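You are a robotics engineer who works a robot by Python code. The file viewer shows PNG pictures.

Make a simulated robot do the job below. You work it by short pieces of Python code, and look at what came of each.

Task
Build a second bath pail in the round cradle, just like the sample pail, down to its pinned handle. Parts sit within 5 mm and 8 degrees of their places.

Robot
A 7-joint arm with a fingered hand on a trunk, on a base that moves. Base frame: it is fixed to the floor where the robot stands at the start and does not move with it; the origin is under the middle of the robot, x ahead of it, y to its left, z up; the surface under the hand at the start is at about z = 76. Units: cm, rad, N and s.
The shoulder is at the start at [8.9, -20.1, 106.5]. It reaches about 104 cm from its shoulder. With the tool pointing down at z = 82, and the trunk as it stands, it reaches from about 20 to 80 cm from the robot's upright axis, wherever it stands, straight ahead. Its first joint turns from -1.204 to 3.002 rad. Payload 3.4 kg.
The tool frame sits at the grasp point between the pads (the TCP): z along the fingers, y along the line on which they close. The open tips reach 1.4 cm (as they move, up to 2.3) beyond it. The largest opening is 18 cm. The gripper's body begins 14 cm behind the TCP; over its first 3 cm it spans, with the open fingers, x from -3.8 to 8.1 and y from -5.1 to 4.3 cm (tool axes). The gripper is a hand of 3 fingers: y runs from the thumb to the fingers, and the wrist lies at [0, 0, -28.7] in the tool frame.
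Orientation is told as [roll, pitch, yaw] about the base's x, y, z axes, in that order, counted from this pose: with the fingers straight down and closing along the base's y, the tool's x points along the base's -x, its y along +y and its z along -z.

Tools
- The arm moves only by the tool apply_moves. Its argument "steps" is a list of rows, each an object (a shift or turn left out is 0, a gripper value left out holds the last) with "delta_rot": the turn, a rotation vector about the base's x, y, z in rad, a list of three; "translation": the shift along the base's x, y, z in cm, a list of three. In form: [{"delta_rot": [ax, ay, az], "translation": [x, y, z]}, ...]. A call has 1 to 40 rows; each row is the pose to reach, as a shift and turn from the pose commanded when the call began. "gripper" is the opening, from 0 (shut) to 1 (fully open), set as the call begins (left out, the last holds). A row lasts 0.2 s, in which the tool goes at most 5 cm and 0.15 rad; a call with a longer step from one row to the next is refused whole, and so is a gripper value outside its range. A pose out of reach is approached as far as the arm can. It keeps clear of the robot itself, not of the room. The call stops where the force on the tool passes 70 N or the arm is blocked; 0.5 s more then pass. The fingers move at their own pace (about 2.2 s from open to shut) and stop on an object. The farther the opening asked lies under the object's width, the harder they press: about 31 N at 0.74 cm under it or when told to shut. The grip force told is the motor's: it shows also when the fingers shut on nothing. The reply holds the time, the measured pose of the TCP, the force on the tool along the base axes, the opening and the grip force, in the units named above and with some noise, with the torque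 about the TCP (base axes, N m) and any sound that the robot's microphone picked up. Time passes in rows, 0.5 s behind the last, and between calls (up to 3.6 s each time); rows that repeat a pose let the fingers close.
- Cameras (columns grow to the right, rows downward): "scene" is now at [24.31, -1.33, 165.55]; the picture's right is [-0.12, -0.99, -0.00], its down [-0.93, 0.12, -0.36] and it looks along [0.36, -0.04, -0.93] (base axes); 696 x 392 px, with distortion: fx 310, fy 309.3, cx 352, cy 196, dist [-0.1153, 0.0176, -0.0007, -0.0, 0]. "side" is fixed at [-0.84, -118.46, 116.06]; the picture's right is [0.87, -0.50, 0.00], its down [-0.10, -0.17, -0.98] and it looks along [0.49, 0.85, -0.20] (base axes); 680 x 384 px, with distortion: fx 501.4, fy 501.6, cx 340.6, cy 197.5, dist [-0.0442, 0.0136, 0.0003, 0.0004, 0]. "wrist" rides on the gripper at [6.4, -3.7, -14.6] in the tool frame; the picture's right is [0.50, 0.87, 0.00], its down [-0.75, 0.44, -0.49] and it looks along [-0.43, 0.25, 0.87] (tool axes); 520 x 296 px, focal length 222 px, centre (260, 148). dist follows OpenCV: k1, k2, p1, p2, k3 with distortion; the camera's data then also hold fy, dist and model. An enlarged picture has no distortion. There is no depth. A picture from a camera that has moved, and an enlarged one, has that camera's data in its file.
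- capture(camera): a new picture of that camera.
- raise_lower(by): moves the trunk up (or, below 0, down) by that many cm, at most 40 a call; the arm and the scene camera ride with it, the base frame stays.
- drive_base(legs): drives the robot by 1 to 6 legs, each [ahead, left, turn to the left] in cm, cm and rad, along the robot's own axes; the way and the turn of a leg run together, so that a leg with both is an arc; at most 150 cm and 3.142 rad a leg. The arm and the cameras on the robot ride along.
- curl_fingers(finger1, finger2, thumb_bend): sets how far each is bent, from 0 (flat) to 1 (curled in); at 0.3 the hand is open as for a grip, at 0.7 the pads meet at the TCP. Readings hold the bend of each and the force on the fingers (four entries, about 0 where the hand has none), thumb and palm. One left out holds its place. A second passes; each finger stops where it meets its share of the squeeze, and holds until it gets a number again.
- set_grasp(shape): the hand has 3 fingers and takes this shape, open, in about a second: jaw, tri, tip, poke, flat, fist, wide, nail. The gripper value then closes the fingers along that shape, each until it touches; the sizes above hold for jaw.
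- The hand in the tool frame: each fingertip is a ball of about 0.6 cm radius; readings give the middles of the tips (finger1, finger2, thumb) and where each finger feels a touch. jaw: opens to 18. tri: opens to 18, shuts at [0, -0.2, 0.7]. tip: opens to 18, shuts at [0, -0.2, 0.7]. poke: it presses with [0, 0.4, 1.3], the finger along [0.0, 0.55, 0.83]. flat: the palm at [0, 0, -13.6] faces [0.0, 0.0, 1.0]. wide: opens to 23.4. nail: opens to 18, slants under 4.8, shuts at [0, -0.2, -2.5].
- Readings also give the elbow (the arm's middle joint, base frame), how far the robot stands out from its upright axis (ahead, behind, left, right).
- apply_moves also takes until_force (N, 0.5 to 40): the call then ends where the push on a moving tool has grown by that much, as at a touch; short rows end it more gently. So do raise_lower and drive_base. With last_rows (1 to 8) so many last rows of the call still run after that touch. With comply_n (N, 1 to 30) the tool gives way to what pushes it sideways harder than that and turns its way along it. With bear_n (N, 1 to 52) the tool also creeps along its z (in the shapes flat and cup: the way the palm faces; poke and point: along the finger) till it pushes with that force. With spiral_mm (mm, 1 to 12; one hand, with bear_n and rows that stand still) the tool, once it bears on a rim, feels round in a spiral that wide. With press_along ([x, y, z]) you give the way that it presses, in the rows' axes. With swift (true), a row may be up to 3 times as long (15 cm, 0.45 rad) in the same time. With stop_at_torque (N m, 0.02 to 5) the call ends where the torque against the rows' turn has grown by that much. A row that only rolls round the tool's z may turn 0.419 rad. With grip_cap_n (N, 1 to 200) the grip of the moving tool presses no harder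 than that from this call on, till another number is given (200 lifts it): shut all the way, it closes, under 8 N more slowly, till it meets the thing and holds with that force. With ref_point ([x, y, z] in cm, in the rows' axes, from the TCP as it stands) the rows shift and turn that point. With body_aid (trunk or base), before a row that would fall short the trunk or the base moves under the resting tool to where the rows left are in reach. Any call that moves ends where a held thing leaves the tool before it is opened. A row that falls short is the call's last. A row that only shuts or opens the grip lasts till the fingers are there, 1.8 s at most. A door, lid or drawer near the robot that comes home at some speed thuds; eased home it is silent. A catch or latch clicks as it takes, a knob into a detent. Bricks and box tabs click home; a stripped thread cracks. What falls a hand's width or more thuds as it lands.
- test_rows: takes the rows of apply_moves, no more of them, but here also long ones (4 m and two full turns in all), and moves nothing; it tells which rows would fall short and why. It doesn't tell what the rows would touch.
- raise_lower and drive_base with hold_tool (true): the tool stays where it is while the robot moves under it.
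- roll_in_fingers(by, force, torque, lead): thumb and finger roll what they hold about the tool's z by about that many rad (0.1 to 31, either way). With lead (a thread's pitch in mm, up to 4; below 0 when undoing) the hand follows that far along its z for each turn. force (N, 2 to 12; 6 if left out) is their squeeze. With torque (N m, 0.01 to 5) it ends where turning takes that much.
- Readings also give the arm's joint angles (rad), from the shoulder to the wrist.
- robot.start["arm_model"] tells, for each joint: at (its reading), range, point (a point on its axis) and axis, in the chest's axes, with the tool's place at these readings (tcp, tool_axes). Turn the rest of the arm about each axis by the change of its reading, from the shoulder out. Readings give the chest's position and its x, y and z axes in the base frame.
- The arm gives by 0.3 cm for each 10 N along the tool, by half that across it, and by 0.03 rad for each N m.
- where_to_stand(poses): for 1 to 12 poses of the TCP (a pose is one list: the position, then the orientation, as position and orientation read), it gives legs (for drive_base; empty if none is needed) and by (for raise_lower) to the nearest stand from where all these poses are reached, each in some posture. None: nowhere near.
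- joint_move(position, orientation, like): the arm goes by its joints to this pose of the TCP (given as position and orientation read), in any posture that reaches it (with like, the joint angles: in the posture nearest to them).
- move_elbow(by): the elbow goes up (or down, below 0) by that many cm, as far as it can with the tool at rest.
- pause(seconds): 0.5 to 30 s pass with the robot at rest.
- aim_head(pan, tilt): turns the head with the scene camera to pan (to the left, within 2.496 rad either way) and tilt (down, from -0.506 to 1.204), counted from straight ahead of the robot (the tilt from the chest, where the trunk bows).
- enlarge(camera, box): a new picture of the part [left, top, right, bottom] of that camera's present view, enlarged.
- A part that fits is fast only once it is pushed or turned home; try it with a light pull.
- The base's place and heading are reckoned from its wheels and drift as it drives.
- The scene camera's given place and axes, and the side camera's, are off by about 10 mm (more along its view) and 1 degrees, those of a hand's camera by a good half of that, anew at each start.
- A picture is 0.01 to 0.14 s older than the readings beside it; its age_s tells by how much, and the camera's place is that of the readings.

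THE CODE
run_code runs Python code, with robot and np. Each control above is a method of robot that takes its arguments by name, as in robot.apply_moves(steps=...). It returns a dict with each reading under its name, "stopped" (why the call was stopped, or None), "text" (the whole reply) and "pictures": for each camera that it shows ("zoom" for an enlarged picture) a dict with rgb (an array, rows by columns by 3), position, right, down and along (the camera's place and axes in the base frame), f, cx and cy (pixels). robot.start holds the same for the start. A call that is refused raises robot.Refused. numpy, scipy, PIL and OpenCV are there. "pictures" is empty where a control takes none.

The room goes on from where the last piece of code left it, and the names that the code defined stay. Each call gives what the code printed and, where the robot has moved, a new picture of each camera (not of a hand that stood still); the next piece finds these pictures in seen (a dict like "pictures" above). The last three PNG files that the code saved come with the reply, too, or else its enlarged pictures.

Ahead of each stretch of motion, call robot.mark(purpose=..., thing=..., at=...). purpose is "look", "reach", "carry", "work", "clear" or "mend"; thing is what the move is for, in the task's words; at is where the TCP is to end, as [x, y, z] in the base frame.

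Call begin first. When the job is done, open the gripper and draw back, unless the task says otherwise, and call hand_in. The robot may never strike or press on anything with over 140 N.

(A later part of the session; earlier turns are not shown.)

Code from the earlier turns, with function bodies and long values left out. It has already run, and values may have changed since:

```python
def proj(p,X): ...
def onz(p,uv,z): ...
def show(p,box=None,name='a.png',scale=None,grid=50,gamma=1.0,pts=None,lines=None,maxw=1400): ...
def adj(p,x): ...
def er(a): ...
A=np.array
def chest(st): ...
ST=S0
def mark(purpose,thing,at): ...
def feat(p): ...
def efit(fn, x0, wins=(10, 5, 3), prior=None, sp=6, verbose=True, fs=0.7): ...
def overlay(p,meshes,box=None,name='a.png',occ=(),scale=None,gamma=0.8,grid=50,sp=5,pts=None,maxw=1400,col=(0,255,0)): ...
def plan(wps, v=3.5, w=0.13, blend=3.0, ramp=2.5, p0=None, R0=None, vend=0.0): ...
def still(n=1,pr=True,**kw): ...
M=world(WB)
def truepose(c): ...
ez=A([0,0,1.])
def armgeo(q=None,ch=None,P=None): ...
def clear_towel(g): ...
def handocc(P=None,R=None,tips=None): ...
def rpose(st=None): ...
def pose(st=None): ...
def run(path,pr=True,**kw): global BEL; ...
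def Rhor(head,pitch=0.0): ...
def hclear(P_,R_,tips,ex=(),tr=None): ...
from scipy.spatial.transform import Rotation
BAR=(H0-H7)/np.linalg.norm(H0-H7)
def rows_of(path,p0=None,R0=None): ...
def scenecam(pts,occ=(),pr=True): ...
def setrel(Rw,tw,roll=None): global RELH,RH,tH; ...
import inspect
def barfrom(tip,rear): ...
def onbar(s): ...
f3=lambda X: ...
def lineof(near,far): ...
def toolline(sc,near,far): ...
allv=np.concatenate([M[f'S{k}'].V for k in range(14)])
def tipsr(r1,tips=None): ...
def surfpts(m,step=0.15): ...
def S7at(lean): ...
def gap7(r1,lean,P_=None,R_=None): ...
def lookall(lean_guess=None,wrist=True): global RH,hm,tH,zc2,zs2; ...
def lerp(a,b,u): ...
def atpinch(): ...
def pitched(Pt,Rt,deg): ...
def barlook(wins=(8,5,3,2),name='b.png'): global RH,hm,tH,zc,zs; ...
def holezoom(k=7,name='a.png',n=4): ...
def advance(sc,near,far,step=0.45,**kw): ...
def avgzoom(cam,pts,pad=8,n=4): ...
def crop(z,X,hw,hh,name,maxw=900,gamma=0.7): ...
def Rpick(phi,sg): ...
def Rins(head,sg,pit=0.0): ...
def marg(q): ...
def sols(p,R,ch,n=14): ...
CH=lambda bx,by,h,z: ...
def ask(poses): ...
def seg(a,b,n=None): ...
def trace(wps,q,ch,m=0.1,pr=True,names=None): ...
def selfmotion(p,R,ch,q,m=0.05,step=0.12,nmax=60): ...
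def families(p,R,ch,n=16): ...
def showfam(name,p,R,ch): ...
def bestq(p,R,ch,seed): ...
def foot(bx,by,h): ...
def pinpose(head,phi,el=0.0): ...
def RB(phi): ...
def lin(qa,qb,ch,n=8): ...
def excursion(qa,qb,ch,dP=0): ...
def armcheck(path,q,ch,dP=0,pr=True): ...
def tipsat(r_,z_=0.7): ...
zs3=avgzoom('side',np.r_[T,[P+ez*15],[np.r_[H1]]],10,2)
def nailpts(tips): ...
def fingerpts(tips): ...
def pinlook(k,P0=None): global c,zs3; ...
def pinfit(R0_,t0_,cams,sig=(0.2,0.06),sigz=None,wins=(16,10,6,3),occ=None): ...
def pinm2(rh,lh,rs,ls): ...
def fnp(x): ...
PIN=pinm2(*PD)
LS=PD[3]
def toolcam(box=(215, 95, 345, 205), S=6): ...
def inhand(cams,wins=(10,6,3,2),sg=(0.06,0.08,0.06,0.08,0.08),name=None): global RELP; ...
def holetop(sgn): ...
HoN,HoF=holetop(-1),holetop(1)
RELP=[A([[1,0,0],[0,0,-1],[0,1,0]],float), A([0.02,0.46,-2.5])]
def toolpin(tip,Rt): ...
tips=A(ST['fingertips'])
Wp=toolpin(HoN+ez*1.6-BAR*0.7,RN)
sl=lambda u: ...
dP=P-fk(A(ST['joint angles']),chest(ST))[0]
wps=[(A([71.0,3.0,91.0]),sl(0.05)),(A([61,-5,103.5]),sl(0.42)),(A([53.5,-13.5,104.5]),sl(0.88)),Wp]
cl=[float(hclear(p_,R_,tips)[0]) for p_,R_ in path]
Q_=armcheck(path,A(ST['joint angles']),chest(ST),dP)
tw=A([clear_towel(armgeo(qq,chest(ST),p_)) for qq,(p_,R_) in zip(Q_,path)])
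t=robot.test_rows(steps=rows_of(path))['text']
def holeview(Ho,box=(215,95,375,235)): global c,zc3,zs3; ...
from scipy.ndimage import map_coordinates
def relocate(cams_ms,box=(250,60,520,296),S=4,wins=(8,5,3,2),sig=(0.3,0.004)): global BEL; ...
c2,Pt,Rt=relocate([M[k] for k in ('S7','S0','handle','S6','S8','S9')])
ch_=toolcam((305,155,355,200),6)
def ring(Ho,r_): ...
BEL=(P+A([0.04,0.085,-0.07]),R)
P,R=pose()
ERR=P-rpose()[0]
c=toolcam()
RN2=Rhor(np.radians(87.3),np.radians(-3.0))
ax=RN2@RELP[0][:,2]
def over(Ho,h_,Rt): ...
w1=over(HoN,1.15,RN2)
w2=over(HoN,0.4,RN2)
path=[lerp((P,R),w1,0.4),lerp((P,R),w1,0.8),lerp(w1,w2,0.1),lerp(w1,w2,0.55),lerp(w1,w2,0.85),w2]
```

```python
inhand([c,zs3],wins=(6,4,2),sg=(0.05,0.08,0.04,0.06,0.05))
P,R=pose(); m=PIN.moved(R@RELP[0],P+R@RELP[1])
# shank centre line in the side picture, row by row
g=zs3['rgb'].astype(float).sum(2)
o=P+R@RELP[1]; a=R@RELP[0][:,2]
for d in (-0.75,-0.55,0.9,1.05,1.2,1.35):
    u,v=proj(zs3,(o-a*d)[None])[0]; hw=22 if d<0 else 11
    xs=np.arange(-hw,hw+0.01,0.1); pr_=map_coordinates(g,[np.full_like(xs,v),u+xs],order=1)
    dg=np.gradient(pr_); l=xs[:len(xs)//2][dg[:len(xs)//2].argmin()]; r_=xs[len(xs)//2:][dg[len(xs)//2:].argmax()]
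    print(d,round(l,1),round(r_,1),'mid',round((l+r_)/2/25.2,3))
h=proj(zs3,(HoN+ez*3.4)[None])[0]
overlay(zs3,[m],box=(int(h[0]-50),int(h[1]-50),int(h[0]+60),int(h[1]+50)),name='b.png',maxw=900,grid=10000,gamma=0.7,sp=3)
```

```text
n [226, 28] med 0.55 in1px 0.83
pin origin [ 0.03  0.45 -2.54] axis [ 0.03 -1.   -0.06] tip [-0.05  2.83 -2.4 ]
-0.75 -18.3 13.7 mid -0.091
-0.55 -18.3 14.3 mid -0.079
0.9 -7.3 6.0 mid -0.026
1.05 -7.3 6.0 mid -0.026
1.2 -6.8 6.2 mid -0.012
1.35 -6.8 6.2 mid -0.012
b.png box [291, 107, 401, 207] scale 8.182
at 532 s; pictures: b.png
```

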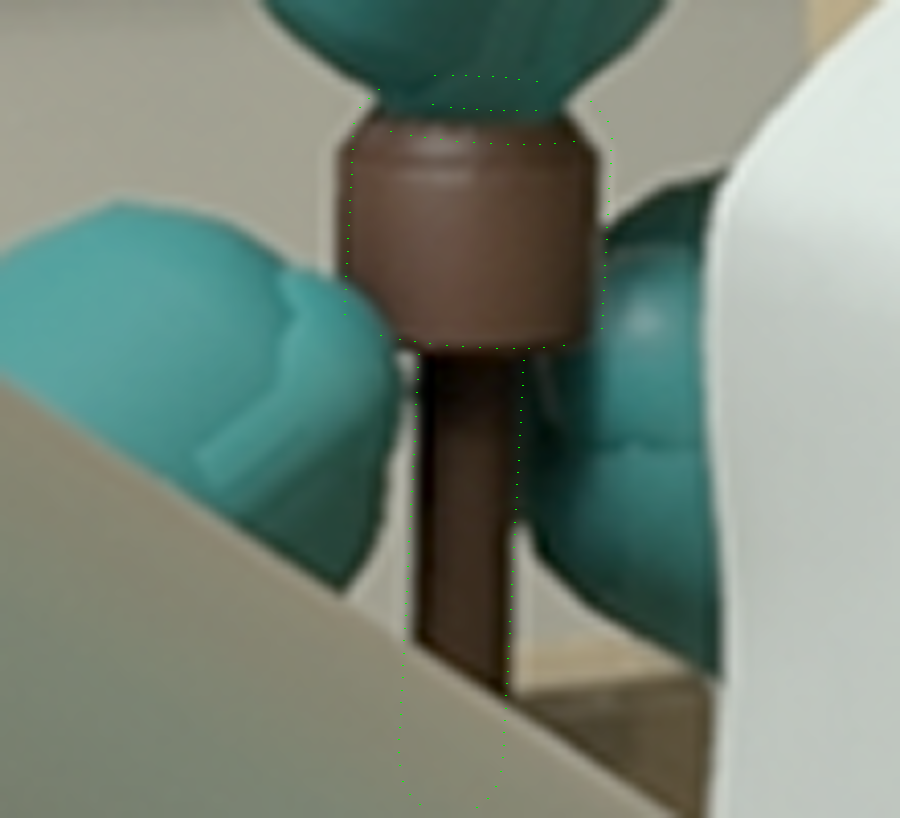

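```python
def setpin(tip,axis):
    global RELP
    a=A(axis,float); a/=np.linalg.norm(a); x=A([1.0,0,0]); x=x-a*(a@x); x/=np.linalg.norm(x)
    RELP=[np.stack([x,np.cross(a,x),a],1),A(tip)+a*LS]
setpin([-0.025,2.825,-2.445],[0.012,-1,-0.022])
RN2=Rhor(np.radians(87.3),np.radians(-2.0))
print((RN2@RELP[0][:,2]).round(3))
P,R=pose()
w1=over(HoN,1.15,RN2); w2=over(HoN,0.4,RN2)
path=[lerp((P,R),w1,0.4),lerp((P,R),w1,0.8),lerp(w1,w2,0.1),lerp(w1,w2,0.55),lerp(w1,w2,0.85),w2]
mark('carry','pin',w2[0])
r=run(path)
P,R=pose(); print(P,rpose()[0]+ERR)
def closeview(Ho,box=(255,120,365,210)):
    global c,zc3,zs3
    P,R=pose(); m=PIN.moved(R@RELP[0],P+R@RELP[1])
    c=toolcam(box,6)
    overlay(c,[m,M['handle']],name='a.png',maxw=1300,gamma=0.7,grid=10000,sp=9,pts=ring(Ho,0.34)[::3])
    zs3=avgzoom('side',[Ho,Ho+ez*4],10,3); h=proj(zs3,(Ho+ez*2)[None])[0]
    overlay(zs3,[m],box=(int(h[0]-80),int(h[1]-70),int(h[0]+80),int(h[1]+70)),name='b.png',maxw=800,grid=10000,gamma=0.8,sp=4,pts=Ho[None])
    zc3=scenecam(np.r_[allv,M['handle'].V],occ=[m],pr=False); h=proj(zc3,(Ho+ez*2)[None])[0]
    overlay(zc3,[m,M['S7'],M['S0']],box=(max(0,int(h[0]-80)),max(0,int(h[1]-70)),int(h[0]+80),int(h[1]+70)),name='c.png',maxw=800,grid=10000,gamma=0.8,sp=4,pts=Ho[None])
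closeview(HoN)
```

```text
[ 0.01 -0.06  1.  ]
t 533.2 stop None 
 pos [53.14, -9.64, 100.1] ori [-1.608, 0.0, 3.117] F [0.5, 0.1, 0.0] M [0.01, 0.01, -0.01] w 1.28 gf 4.4 
 tips [[1.01, 0.57, -2.51], [-0.97, 0.63, -2.43], [-0.01, -1.19, -2.54]] ff [2.8, 2.6, 0.0, 0.1, 2.5, 0.0] 
 q [1.454, 1.393, -1.967, 1.546, 0.11, 1.428, -2.187] elbow [18.91, -39.38, 114.42]
 extra {'touch': [[0.7, 0.36, -2.46], [-0.61, 0.4, -2.53], [-0.01, -0.72, -2.6]], "joints allow a turn about the tool's z of": [5.236, -0.873]}
[ 52.96 -10.8  100.24] [ 53.01 -10.71 100.27]
a.png box [0, 0, 660, 540] scale 1.852
b.png box [261, 122, 421, 262] scale 5.000
c.png box [481, 73, 641, 213] scale 5.000
at 533 s; pictures: scene, wrist, side, a.png, b.png, c.png
```

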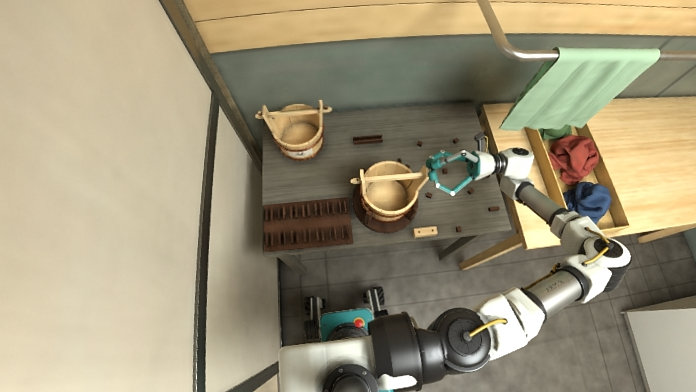

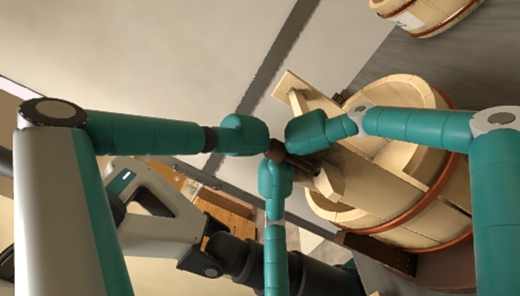

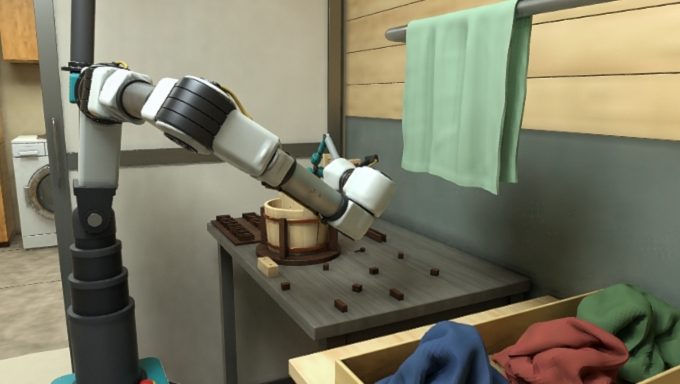

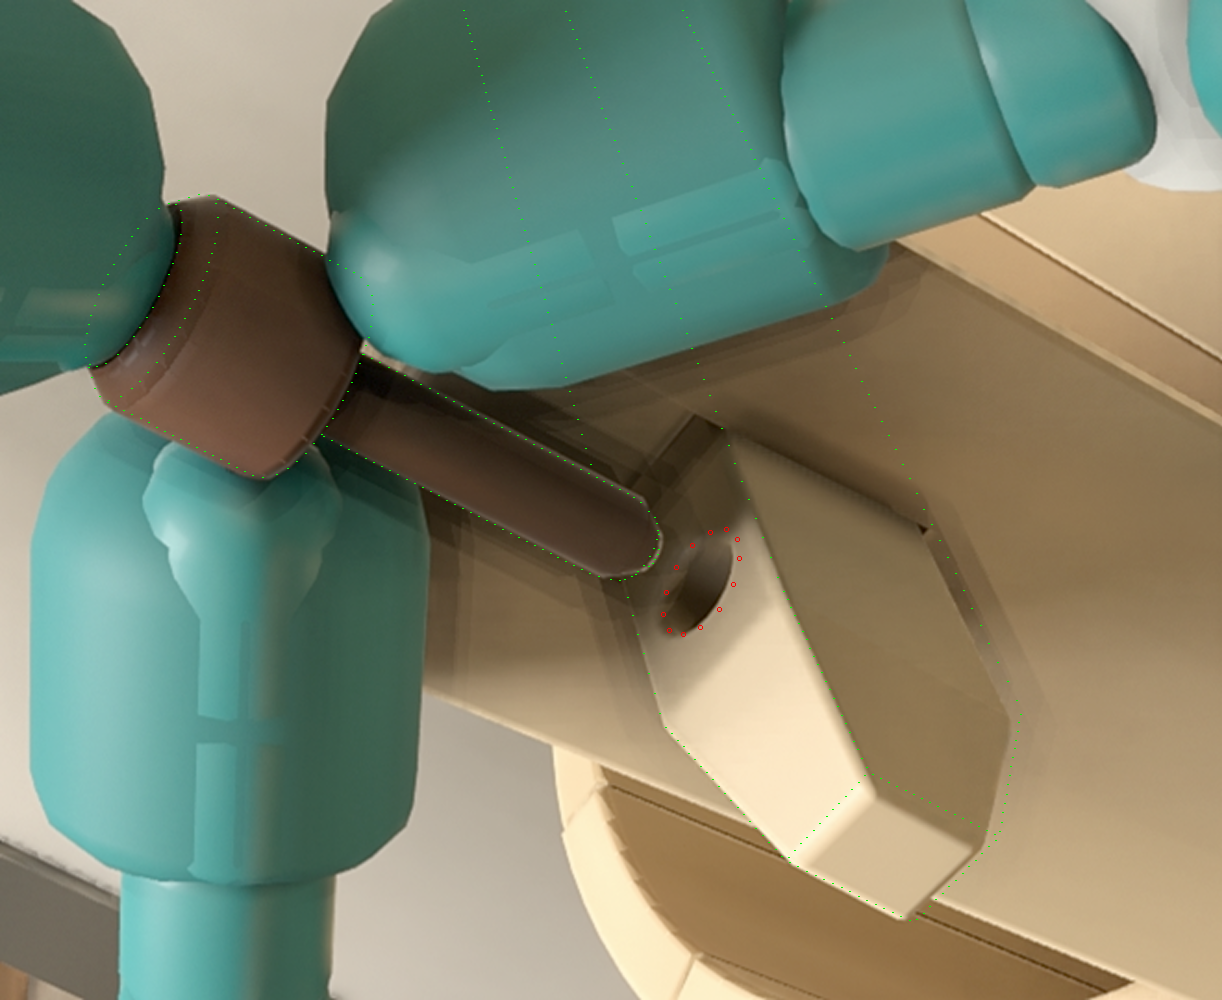

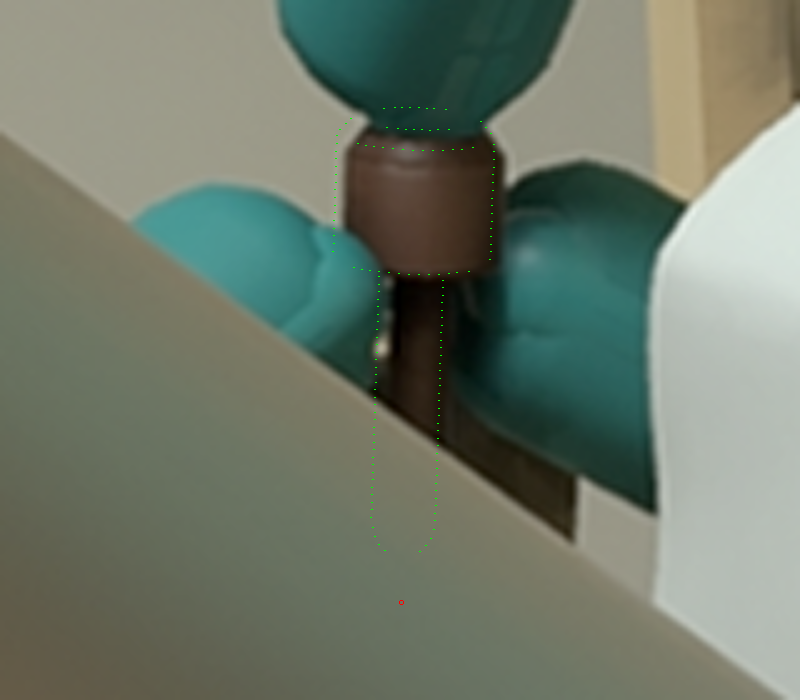

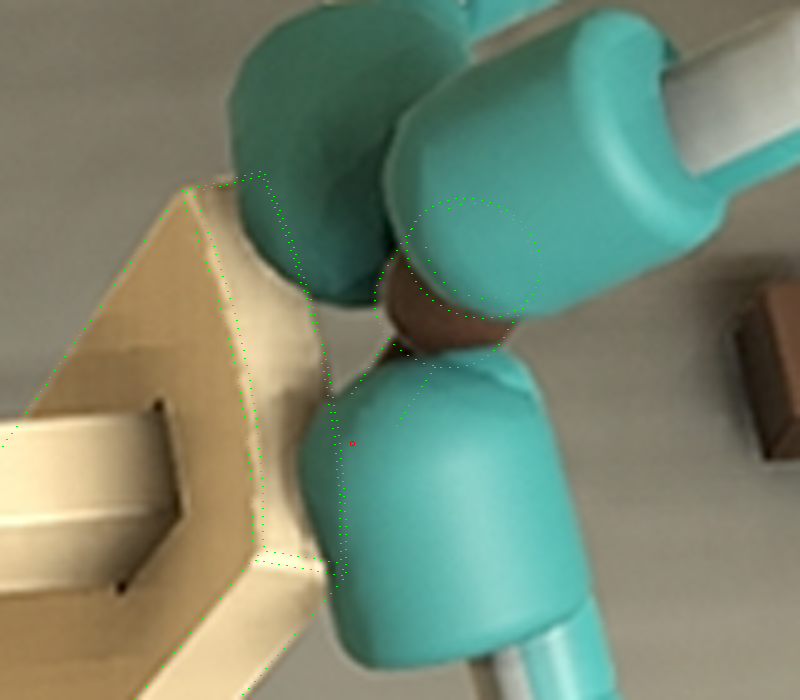

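```python
P,R=pose(); BEL=(P+A([0.06,-0.06,0.03]),R); P,R=pose()
path=[over(HoN,h_,RN2) for h_ in (0.3,0.15,0.0,-0.15,-0.3,-0.42)]
mark('carry','pin',path[-1][0])
r=run(path,until_force=2.2)
P,R=pose(); print(P,rpose()[0]+ERR)
closeview(HoN)
```

```text
t 535.1 stop stopped in row 6: the force on the tool changed by as much as was asked; the commanded pose now lies on the row's line, as far along as the tool got 
 pos [52.94, -9.61, 99.49] ori [-1.608, 0.0, 3.117] F [-0.1, 0.2, 0.2] M [0.0, -0.01, -0.02] w 1.26 gf 3.9 
 tips [[1.13, 0.55, -2.55], [-0.97, 0.63, -2.43], [0.01, -1.33, -2.57]] ff [2.4, 2.7, 0.0, 0.1, 3.0, 0.0] 
 q [1.442, 1.389, -1.965, 1.545, 0.11, 1.426, -2.197] elbow [18.83, -39.72, 113.89]
 extra {'touch': [[0.67, 0.31, -2.49], [-0.63, 0.25, -2.41], [0.04, -0.78, -2.53]], "joints allow a turn about the tool's z of": [5.236, -0.873], 'stopped in row 6': "the force on the tool changed by as much as was asked; the commanded pose now lies on the row's line, as far along as the tool got"}
belief reset from the readings
[ 52.81 -10.68  99.66] [ 52.81 -10.68  99.66]
a.png box [0, 0, 660, 540] scale 1.852
b.png box [261, 122, 421, 262] scale 5.000
c.png box [481, 72, 641, 212] scale 5.000
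at 535 s; pictures: scene, wrist, side, a.png, b.png, c.png
```

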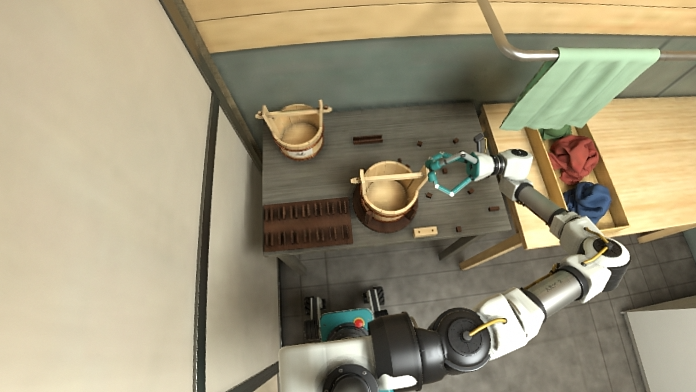

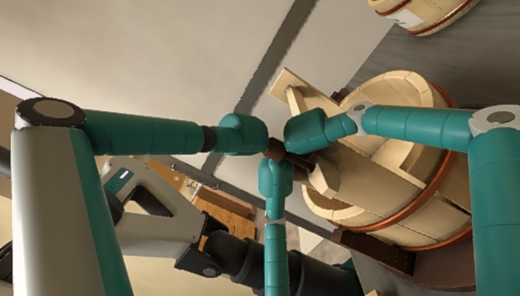

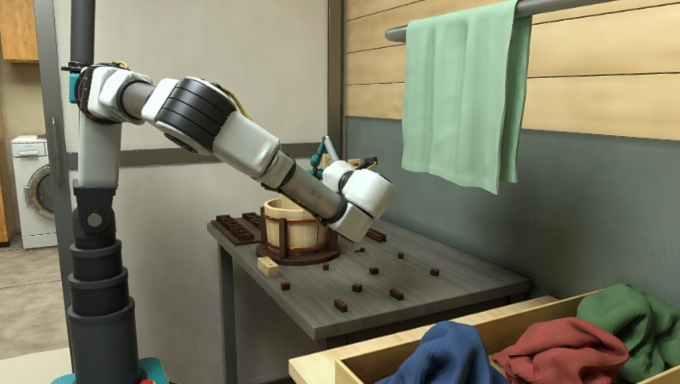

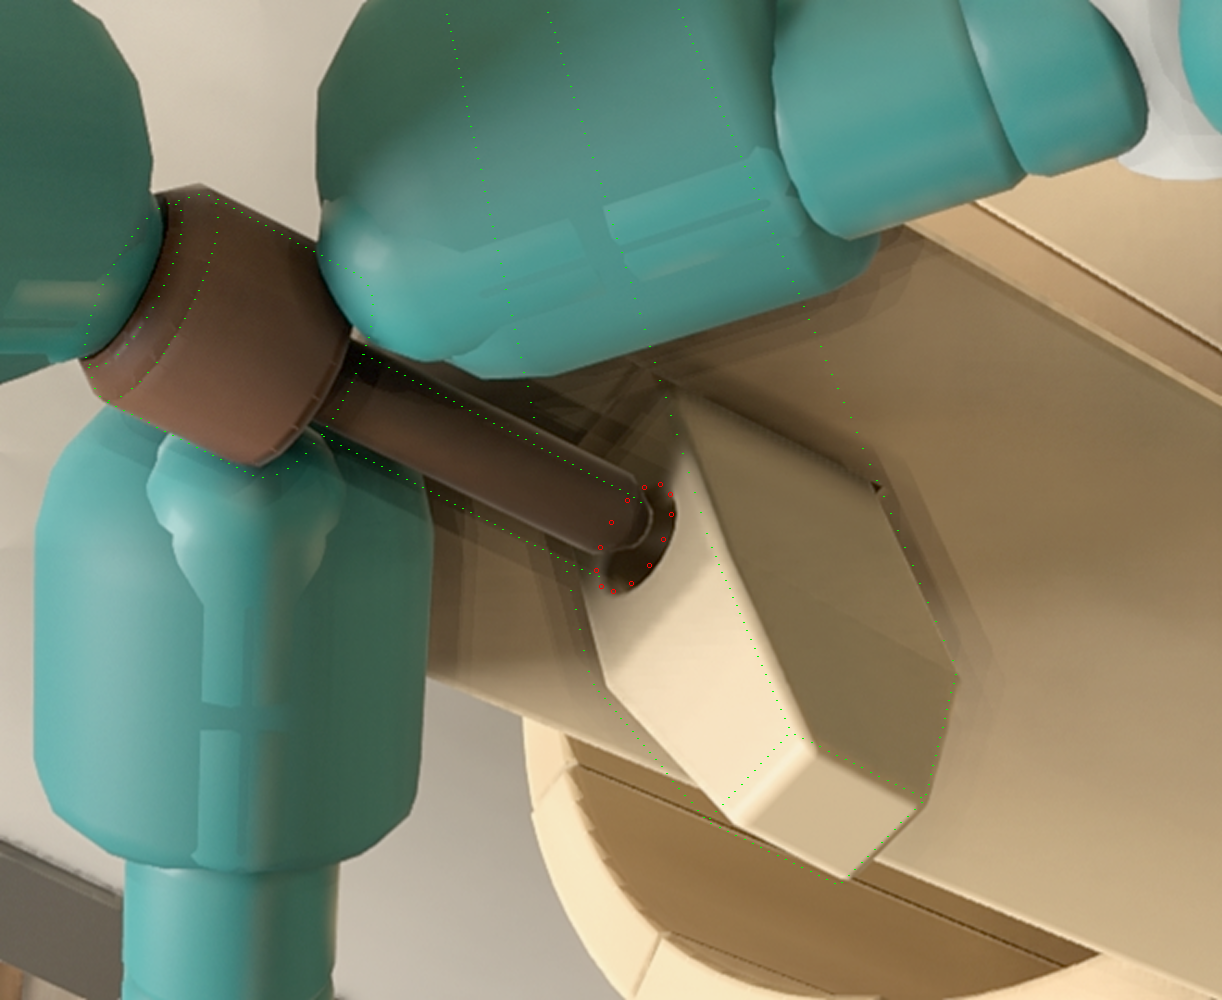

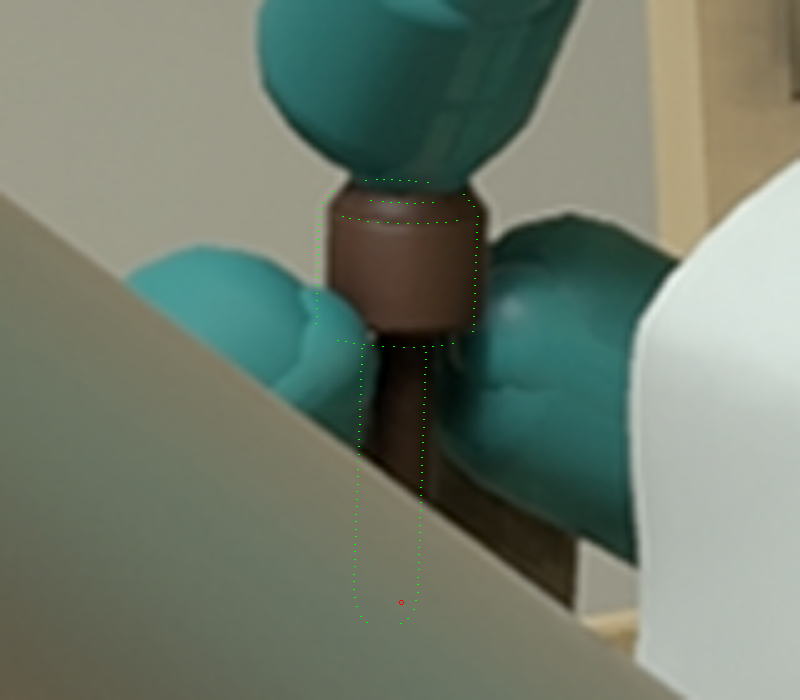

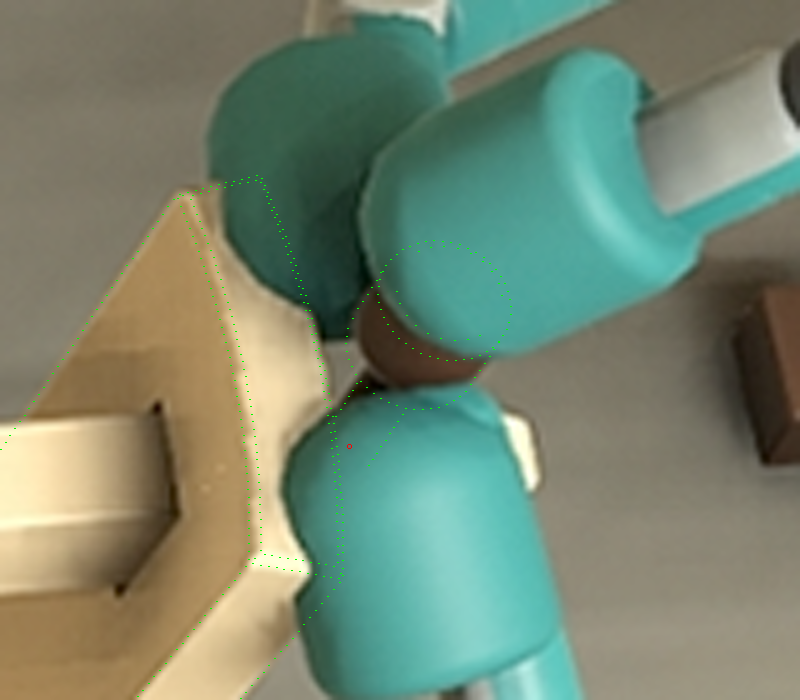

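```python
def bigwrist(box,n=4):
    cs=[toolcam(box,6) for i in range(n)]
    cc=cs[0]; cc['rgb']=np.mean([k['rgb'].astype(float) for k in cs],0).round().astype(np.uint8); return cc
cb=bigwrist((270,140,350,187))
P,R=pose()
RELP_old=[RELP[0].copy(),RELP[1].copy()]
h=proj(cb,HoN[None])[0]; print(h,cb['rgb'].shape)
show(cb,box=(int(h[0]-90),int(h[1]-70),int(h[0]+60),int(h[1]+50)),name='a.png',maxw=1200,grid=10,gamma=0.5)
```

```text
[272.5  177.22] (296, 520, 3)
a.png box [182, 107, 332, 227] scale 8.000
at 535 s; pictures: a.png
```

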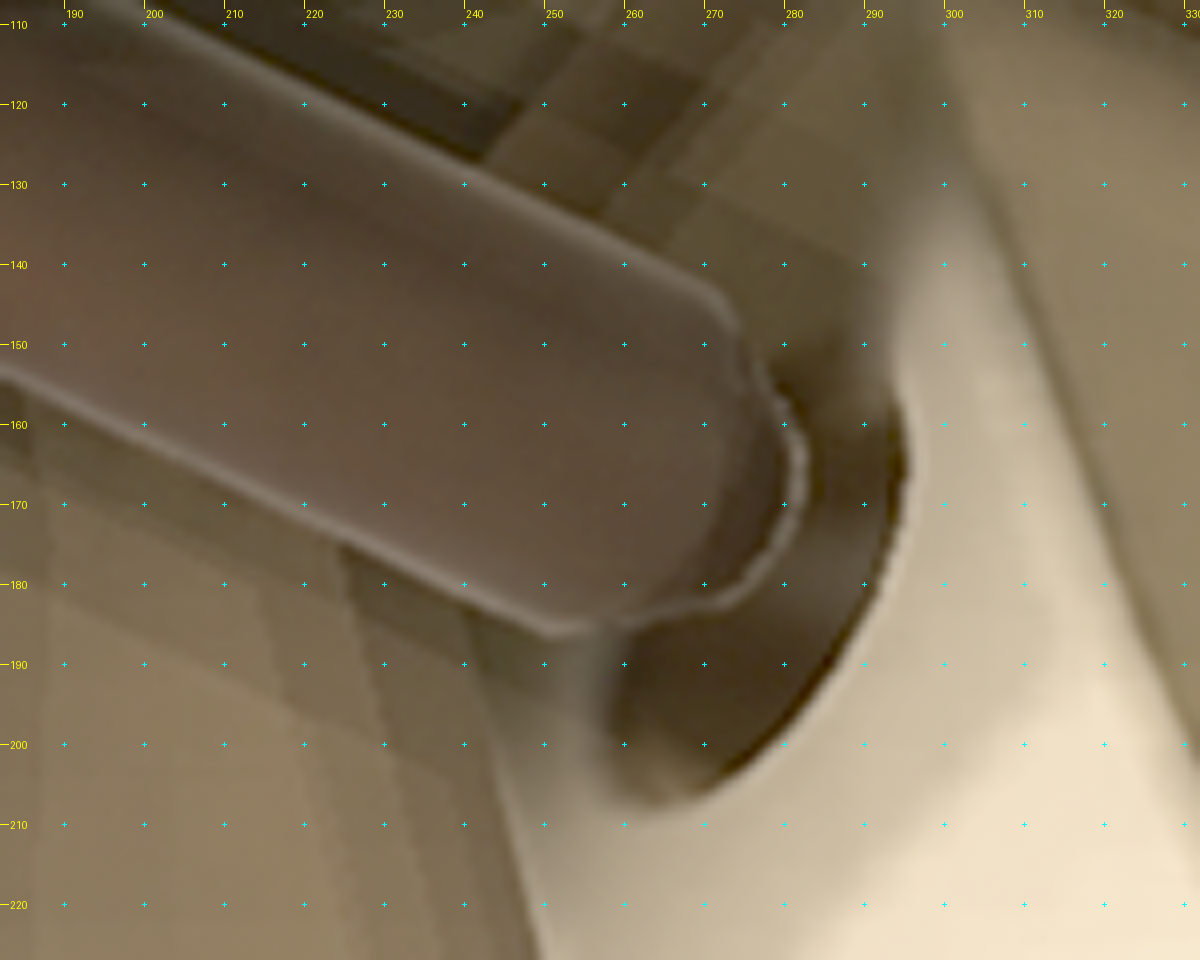

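```python
P,R=pose()
P1=P-BAR*0.17+ez*0.08
mark('carry','pin',P1)
r=run([(P+ez*0.08-BAR*0.05,R),(P1,R)])
P,R=pose(); print(P,rpose()[0]+ERR)
def tipview():
    global cb
    cb=bigwrist((270,140,350,187)); h=proj(cb,HoN[None])[0]
    show(cb,box=(182,107,332,227),name='a.png',maxw=1200,grid=10,gamma=0.5)
closeview(HoN)
tipview()
```

```text
t 535.8 stop None 
 pos [53.03, -9.71, 99.71] ori [-1.608, 0.0, 3.115] F [0.3, 0.1, -0.5] M [0.01, -0.01, 0.01] w 1.26 gf 4.0 
 tips [[1.13, 0.55, -2.55], [-0.97, 0.63, -2.43], [0.01, -1.33, -2.57]] ff [2.5, 2.8, 0.0, 0.1, 3.0, 0.1] 
 q [1.442, 1.391, -1.963, 1.543, 0.11, 1.429, -2.196] elbow [18.72, -39.33, 114.11]
 extra {'touch': [[0.61, 0.27, -2.45], [-0.55, 0.37, -2.46], [0.04, -0.79, -2.48]], "joints allow a turn about the tool's z of": [5.236, -0.873]}
[ 52.8  -10.85  99.74] [ 52.9  -10.78  99.88]
a.png box [0, 0, 660, 540] scale 1.852
b.png box [261, 122, 421, 262] scale 5.000
c.png box [481, 73, 641, 213] scale 5.000
a.png box [182, 107, 332, 227] scale 8.000
at 536 s; pictures: scene, wrist, side, b.png, c.png, a.png
```

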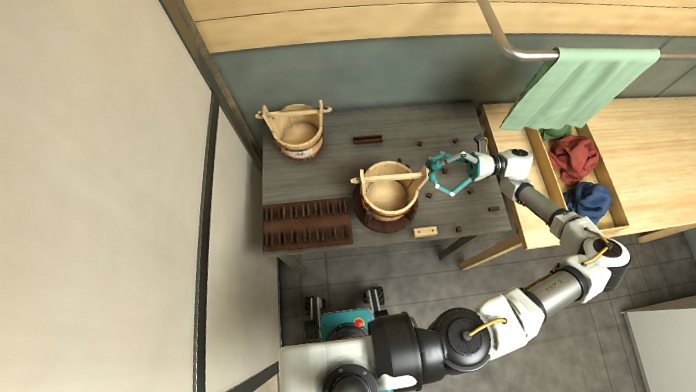

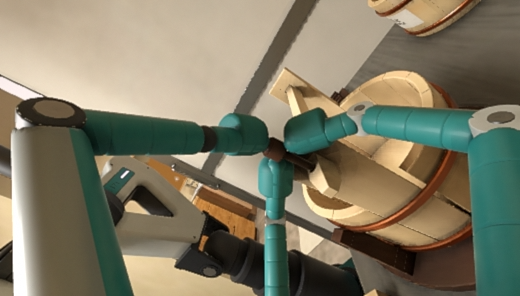

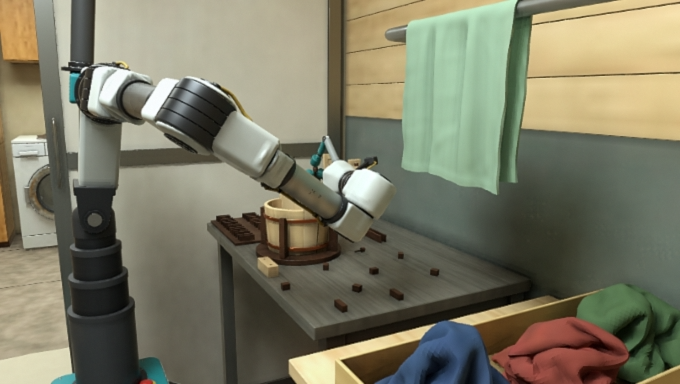

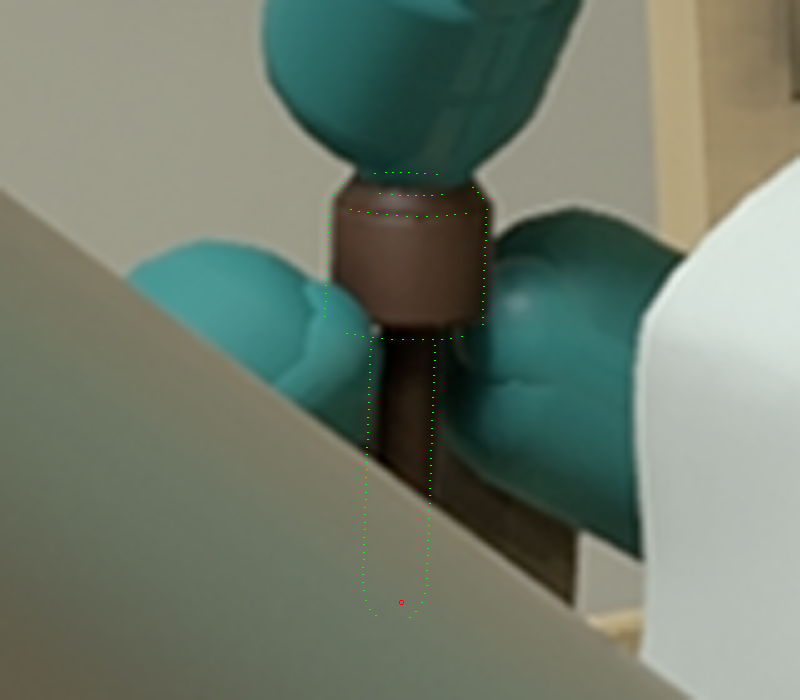

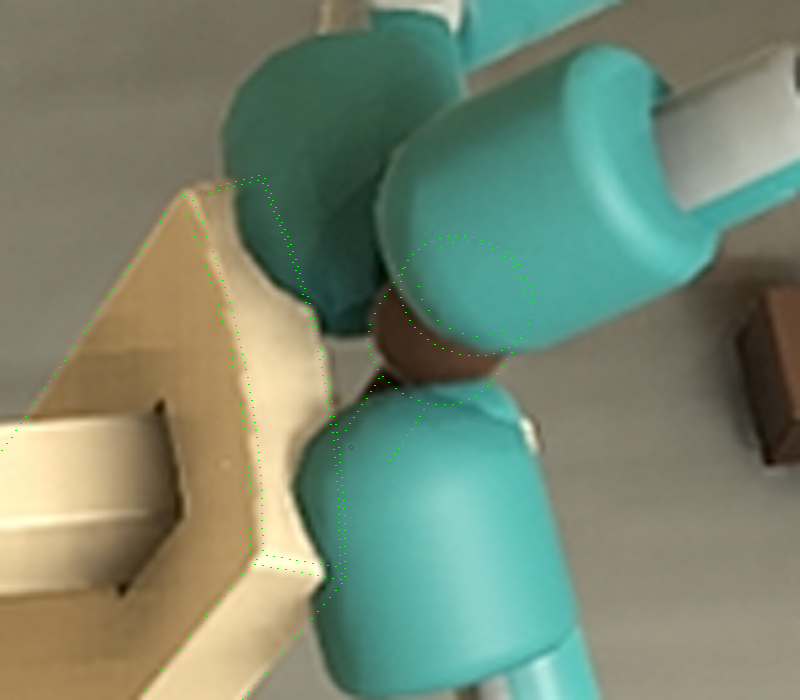

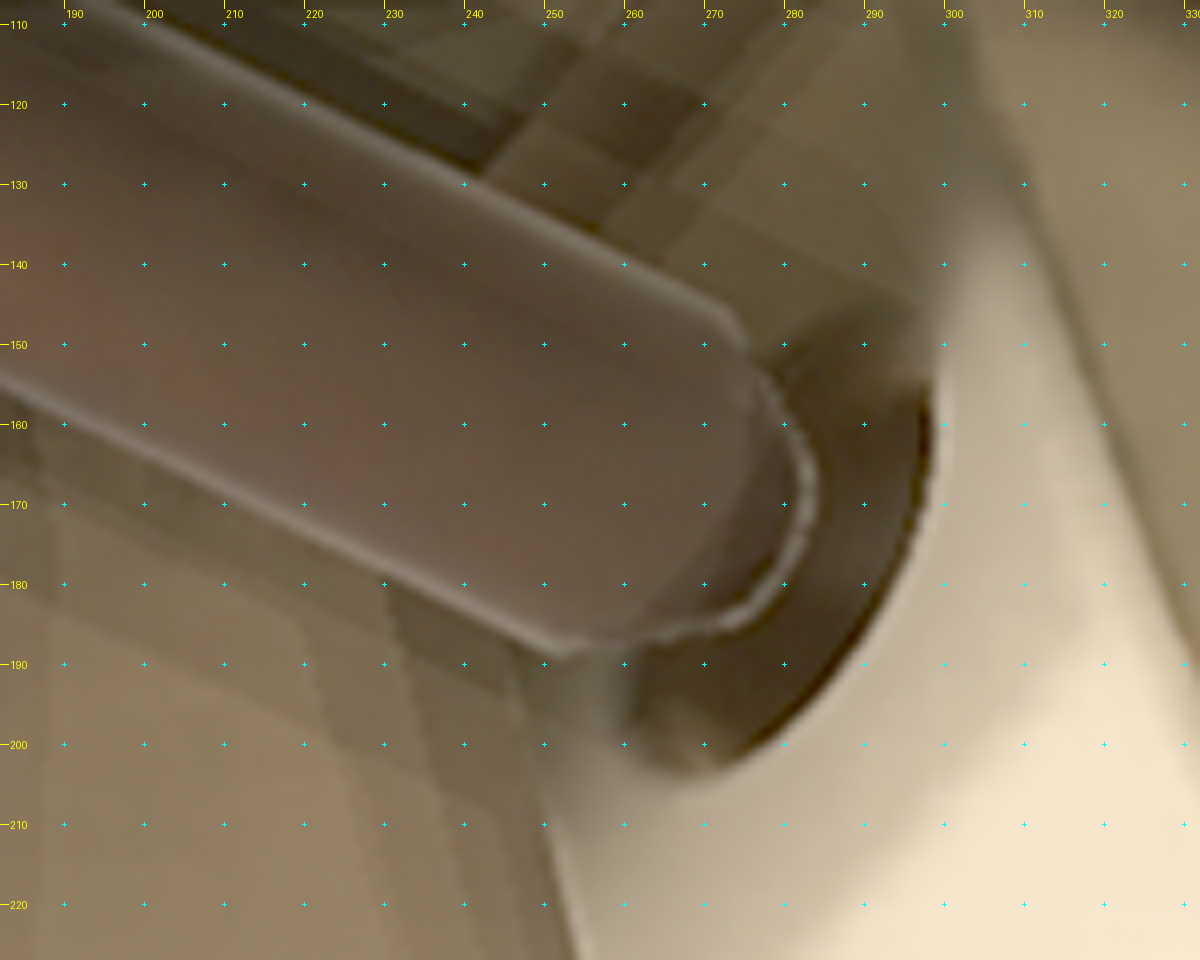

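```python
P,R=pose(); ax=A([0.0,-0.06,1.0]); ax/=np.linalg.norm(ax)
path=[(P-ax*d_,R) for d_ in (0.12,0.24,0.36,0.48,0.6,0.72)]
mark('carry','pin',path[-1][0])
r=run(path,until_force=2.2)
P,R=pose(); print(P,rpose()[0]+ERR)
closeview(HoN)
```

```text
t 537.4 stop None 
 pos [53.06, -9.8, 98.88] ori [-1.608, 0.0, 3.117] F [0.5, -0.3, 0.1] M [-0.03, 0.0, 0.0] w 1.26 gf 3.6 
 tips [[0.99, 0.52, -2.49], [-1.03, 0.49, -2.52], [0.01, -1.33, -2.57]] ff [2.2, 3.1, 0.0, 0.0, 3.3, 0.0] 
 q [1.426, 1.382, -1.965, 1.532, 0.113, 1.431, -2.213] elbow [19.22, -39.57, 113.83]
 extra {'touch': [[0.64, 0.39, -2.51], [-0.66, 0.27, -2.43], [-0.06, -0.79, -2.52]], "joints allow a turn about the tool's z of": [5.236, -0.873]}
[ 52.8  -10.8   99.02] [ 52.93 -10.87  99.05]
a.png box [0, 0, 660, 540] scale 1.852
b.png box [261, 122, 421, 262] scale 5.000
c.png box [481, 73, 641, 213] scale 5.000
at 537 s; pictures: scene, wrist, side, a.png, b.png, c.png
```

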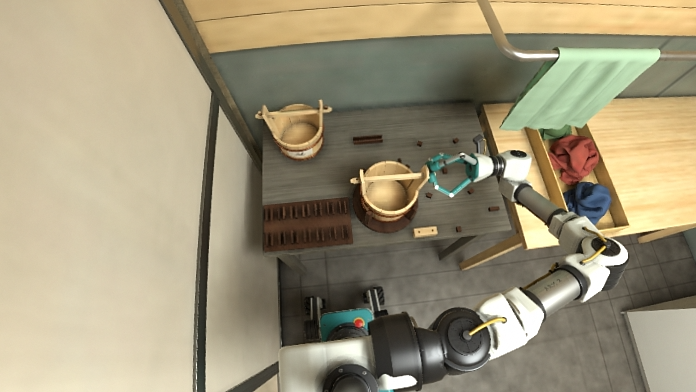

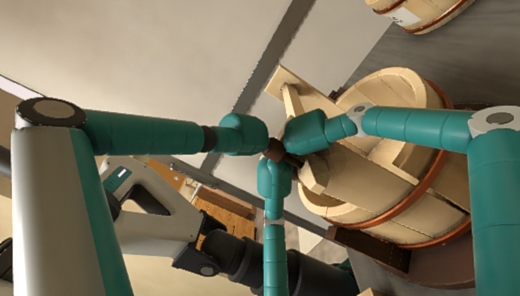

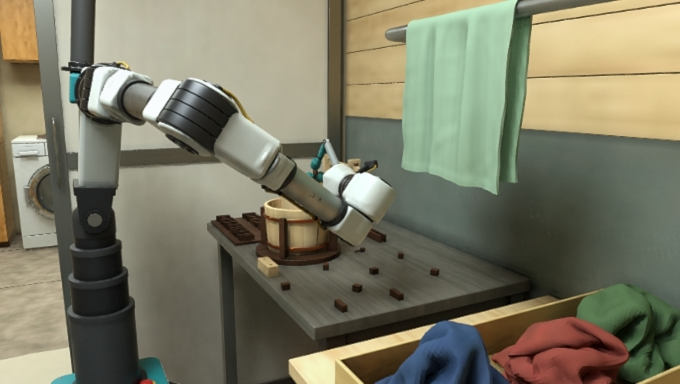

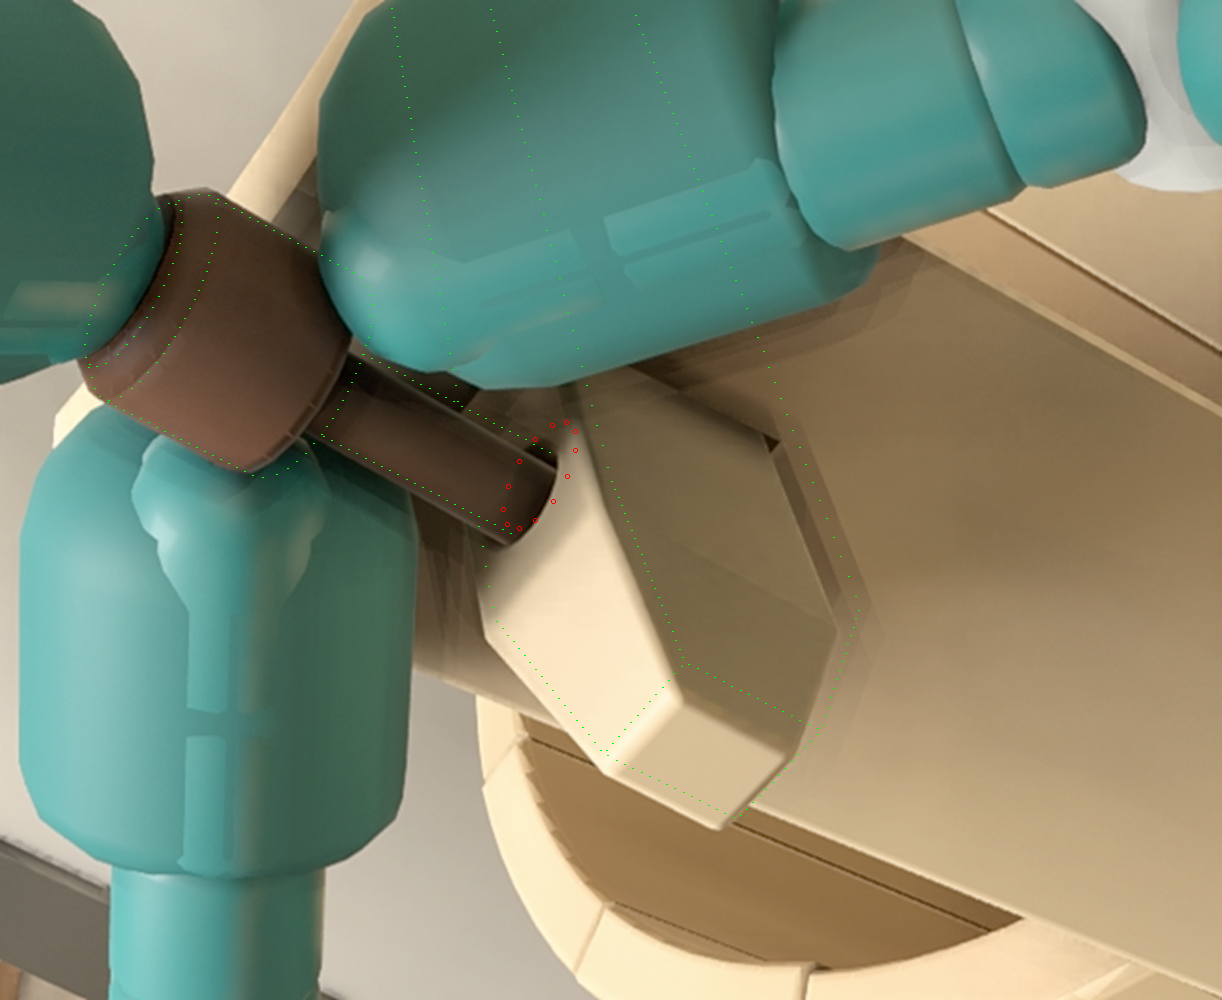

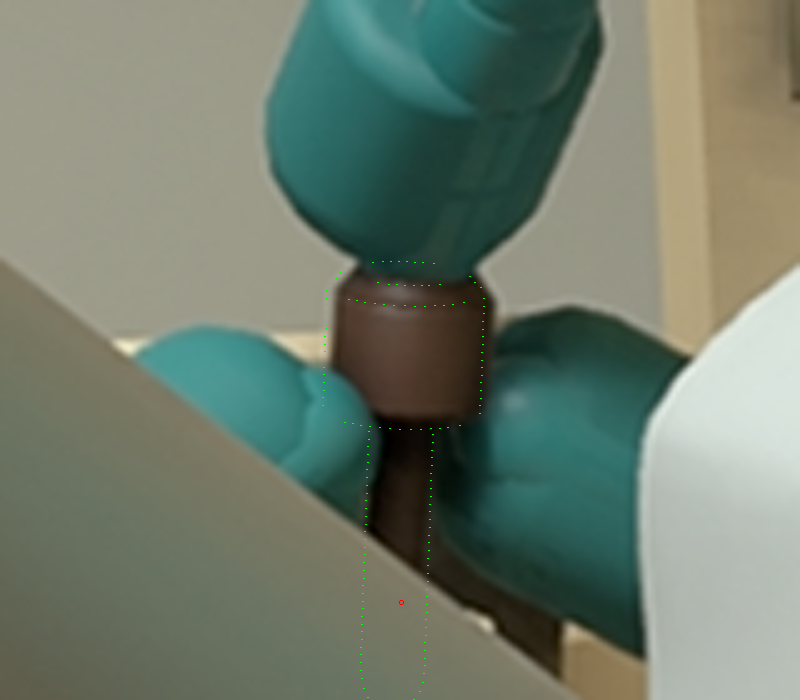

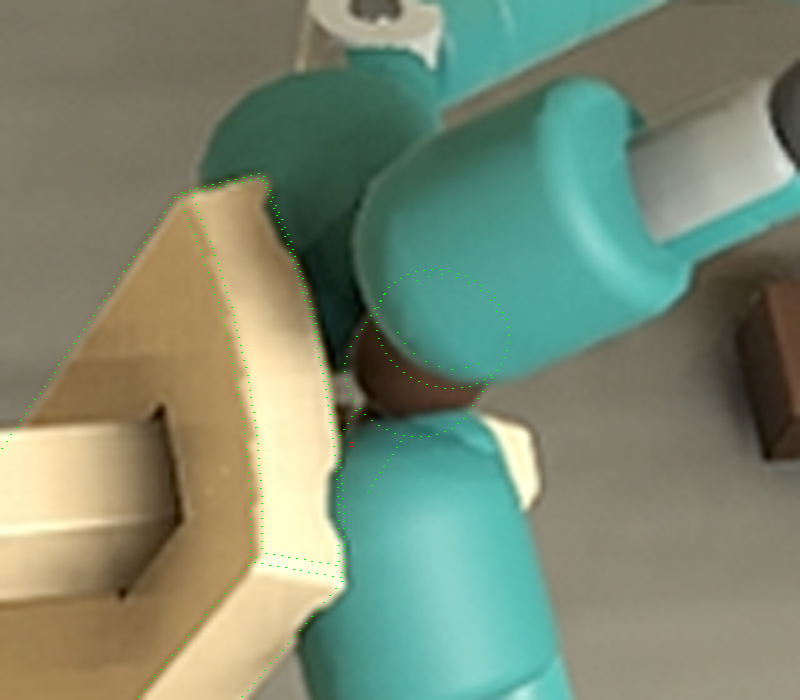

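```python
P,R=pose(); ax=A([0.0,-0.045,1.0]); ax/=np.linalg.norm(ax)
path=[(P-ax*d_,R) for d_ in (0.2,0.42,0.64,0.85)]
mark('carry','pin',path[-1][0])
r=run(path,until_force=2.5)
if not r['stopped']:
    mark('clear','pin',pose()[0])
    r=still(1,gripper=2.3/18)
closeview(HoN)
```

```text
t 538.6 stop None 
 pos [52.97, -9.64, 98.12] ori [-1.608, 0.0, 3.117] F [0.3, -0.1, -0.1] M [0.01, 0.01, -0.01] w 1.29 gf 4.3 
 tips [[1.0, 0.52, -2.51], [-1.03, 0.49, -2.52], [0.01, -1.33, -2.57]] ff [2.1, 2.7, 0.1, 0.0, 3.2, 0.0] 
 q [1.41, 1.372, -1.967, 1.522, 0.117, 1.435, -2.231] elbow [19.74, -39.23, 113.56]
 extra {'touch': [[0.65, 0.26, -2.47], [-0.73, 0.32, -2.53], [-0.02, -0.73, -2.53]], "joints allow a turn about the tool's z of": [5.236, -0.698]}
t 539.8 stop None 
 pos [52.96, -9.65, 98.12] ori [-1.608, 0.0, 3.117] F [0.2, -0.6, 0.7] M [0.04, 0.01, 0.02] w 2.32 gf 0.0 
 tips [[1.52, 0.88, -2.46], [-1.55, 0.86, -2.45], [-0.01, -1.8, -2.47]] ff [0.0, 0.0, 0.0, 0.0, 0.0, 0.0] 
 q [1.41, 1.372, -1.967, 1.522, 0.117, 1.435, -2.231] elbow [19.74, -39.23, 113.56]
 extra {'mean force': [0.17, 0.05, -0.04], "joints allow a turn about the tool's z of": [5.236, -0.698]}
a.png box [0, 0, 660, 540] scale 1.852
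b.png box [261, 122, 421, 262] scale 5.000
c.png box [480, 72, 640, 212] scale 5.000
at 540 s; pictures: scene, wrist, side, a.png, b.png, c.png
```

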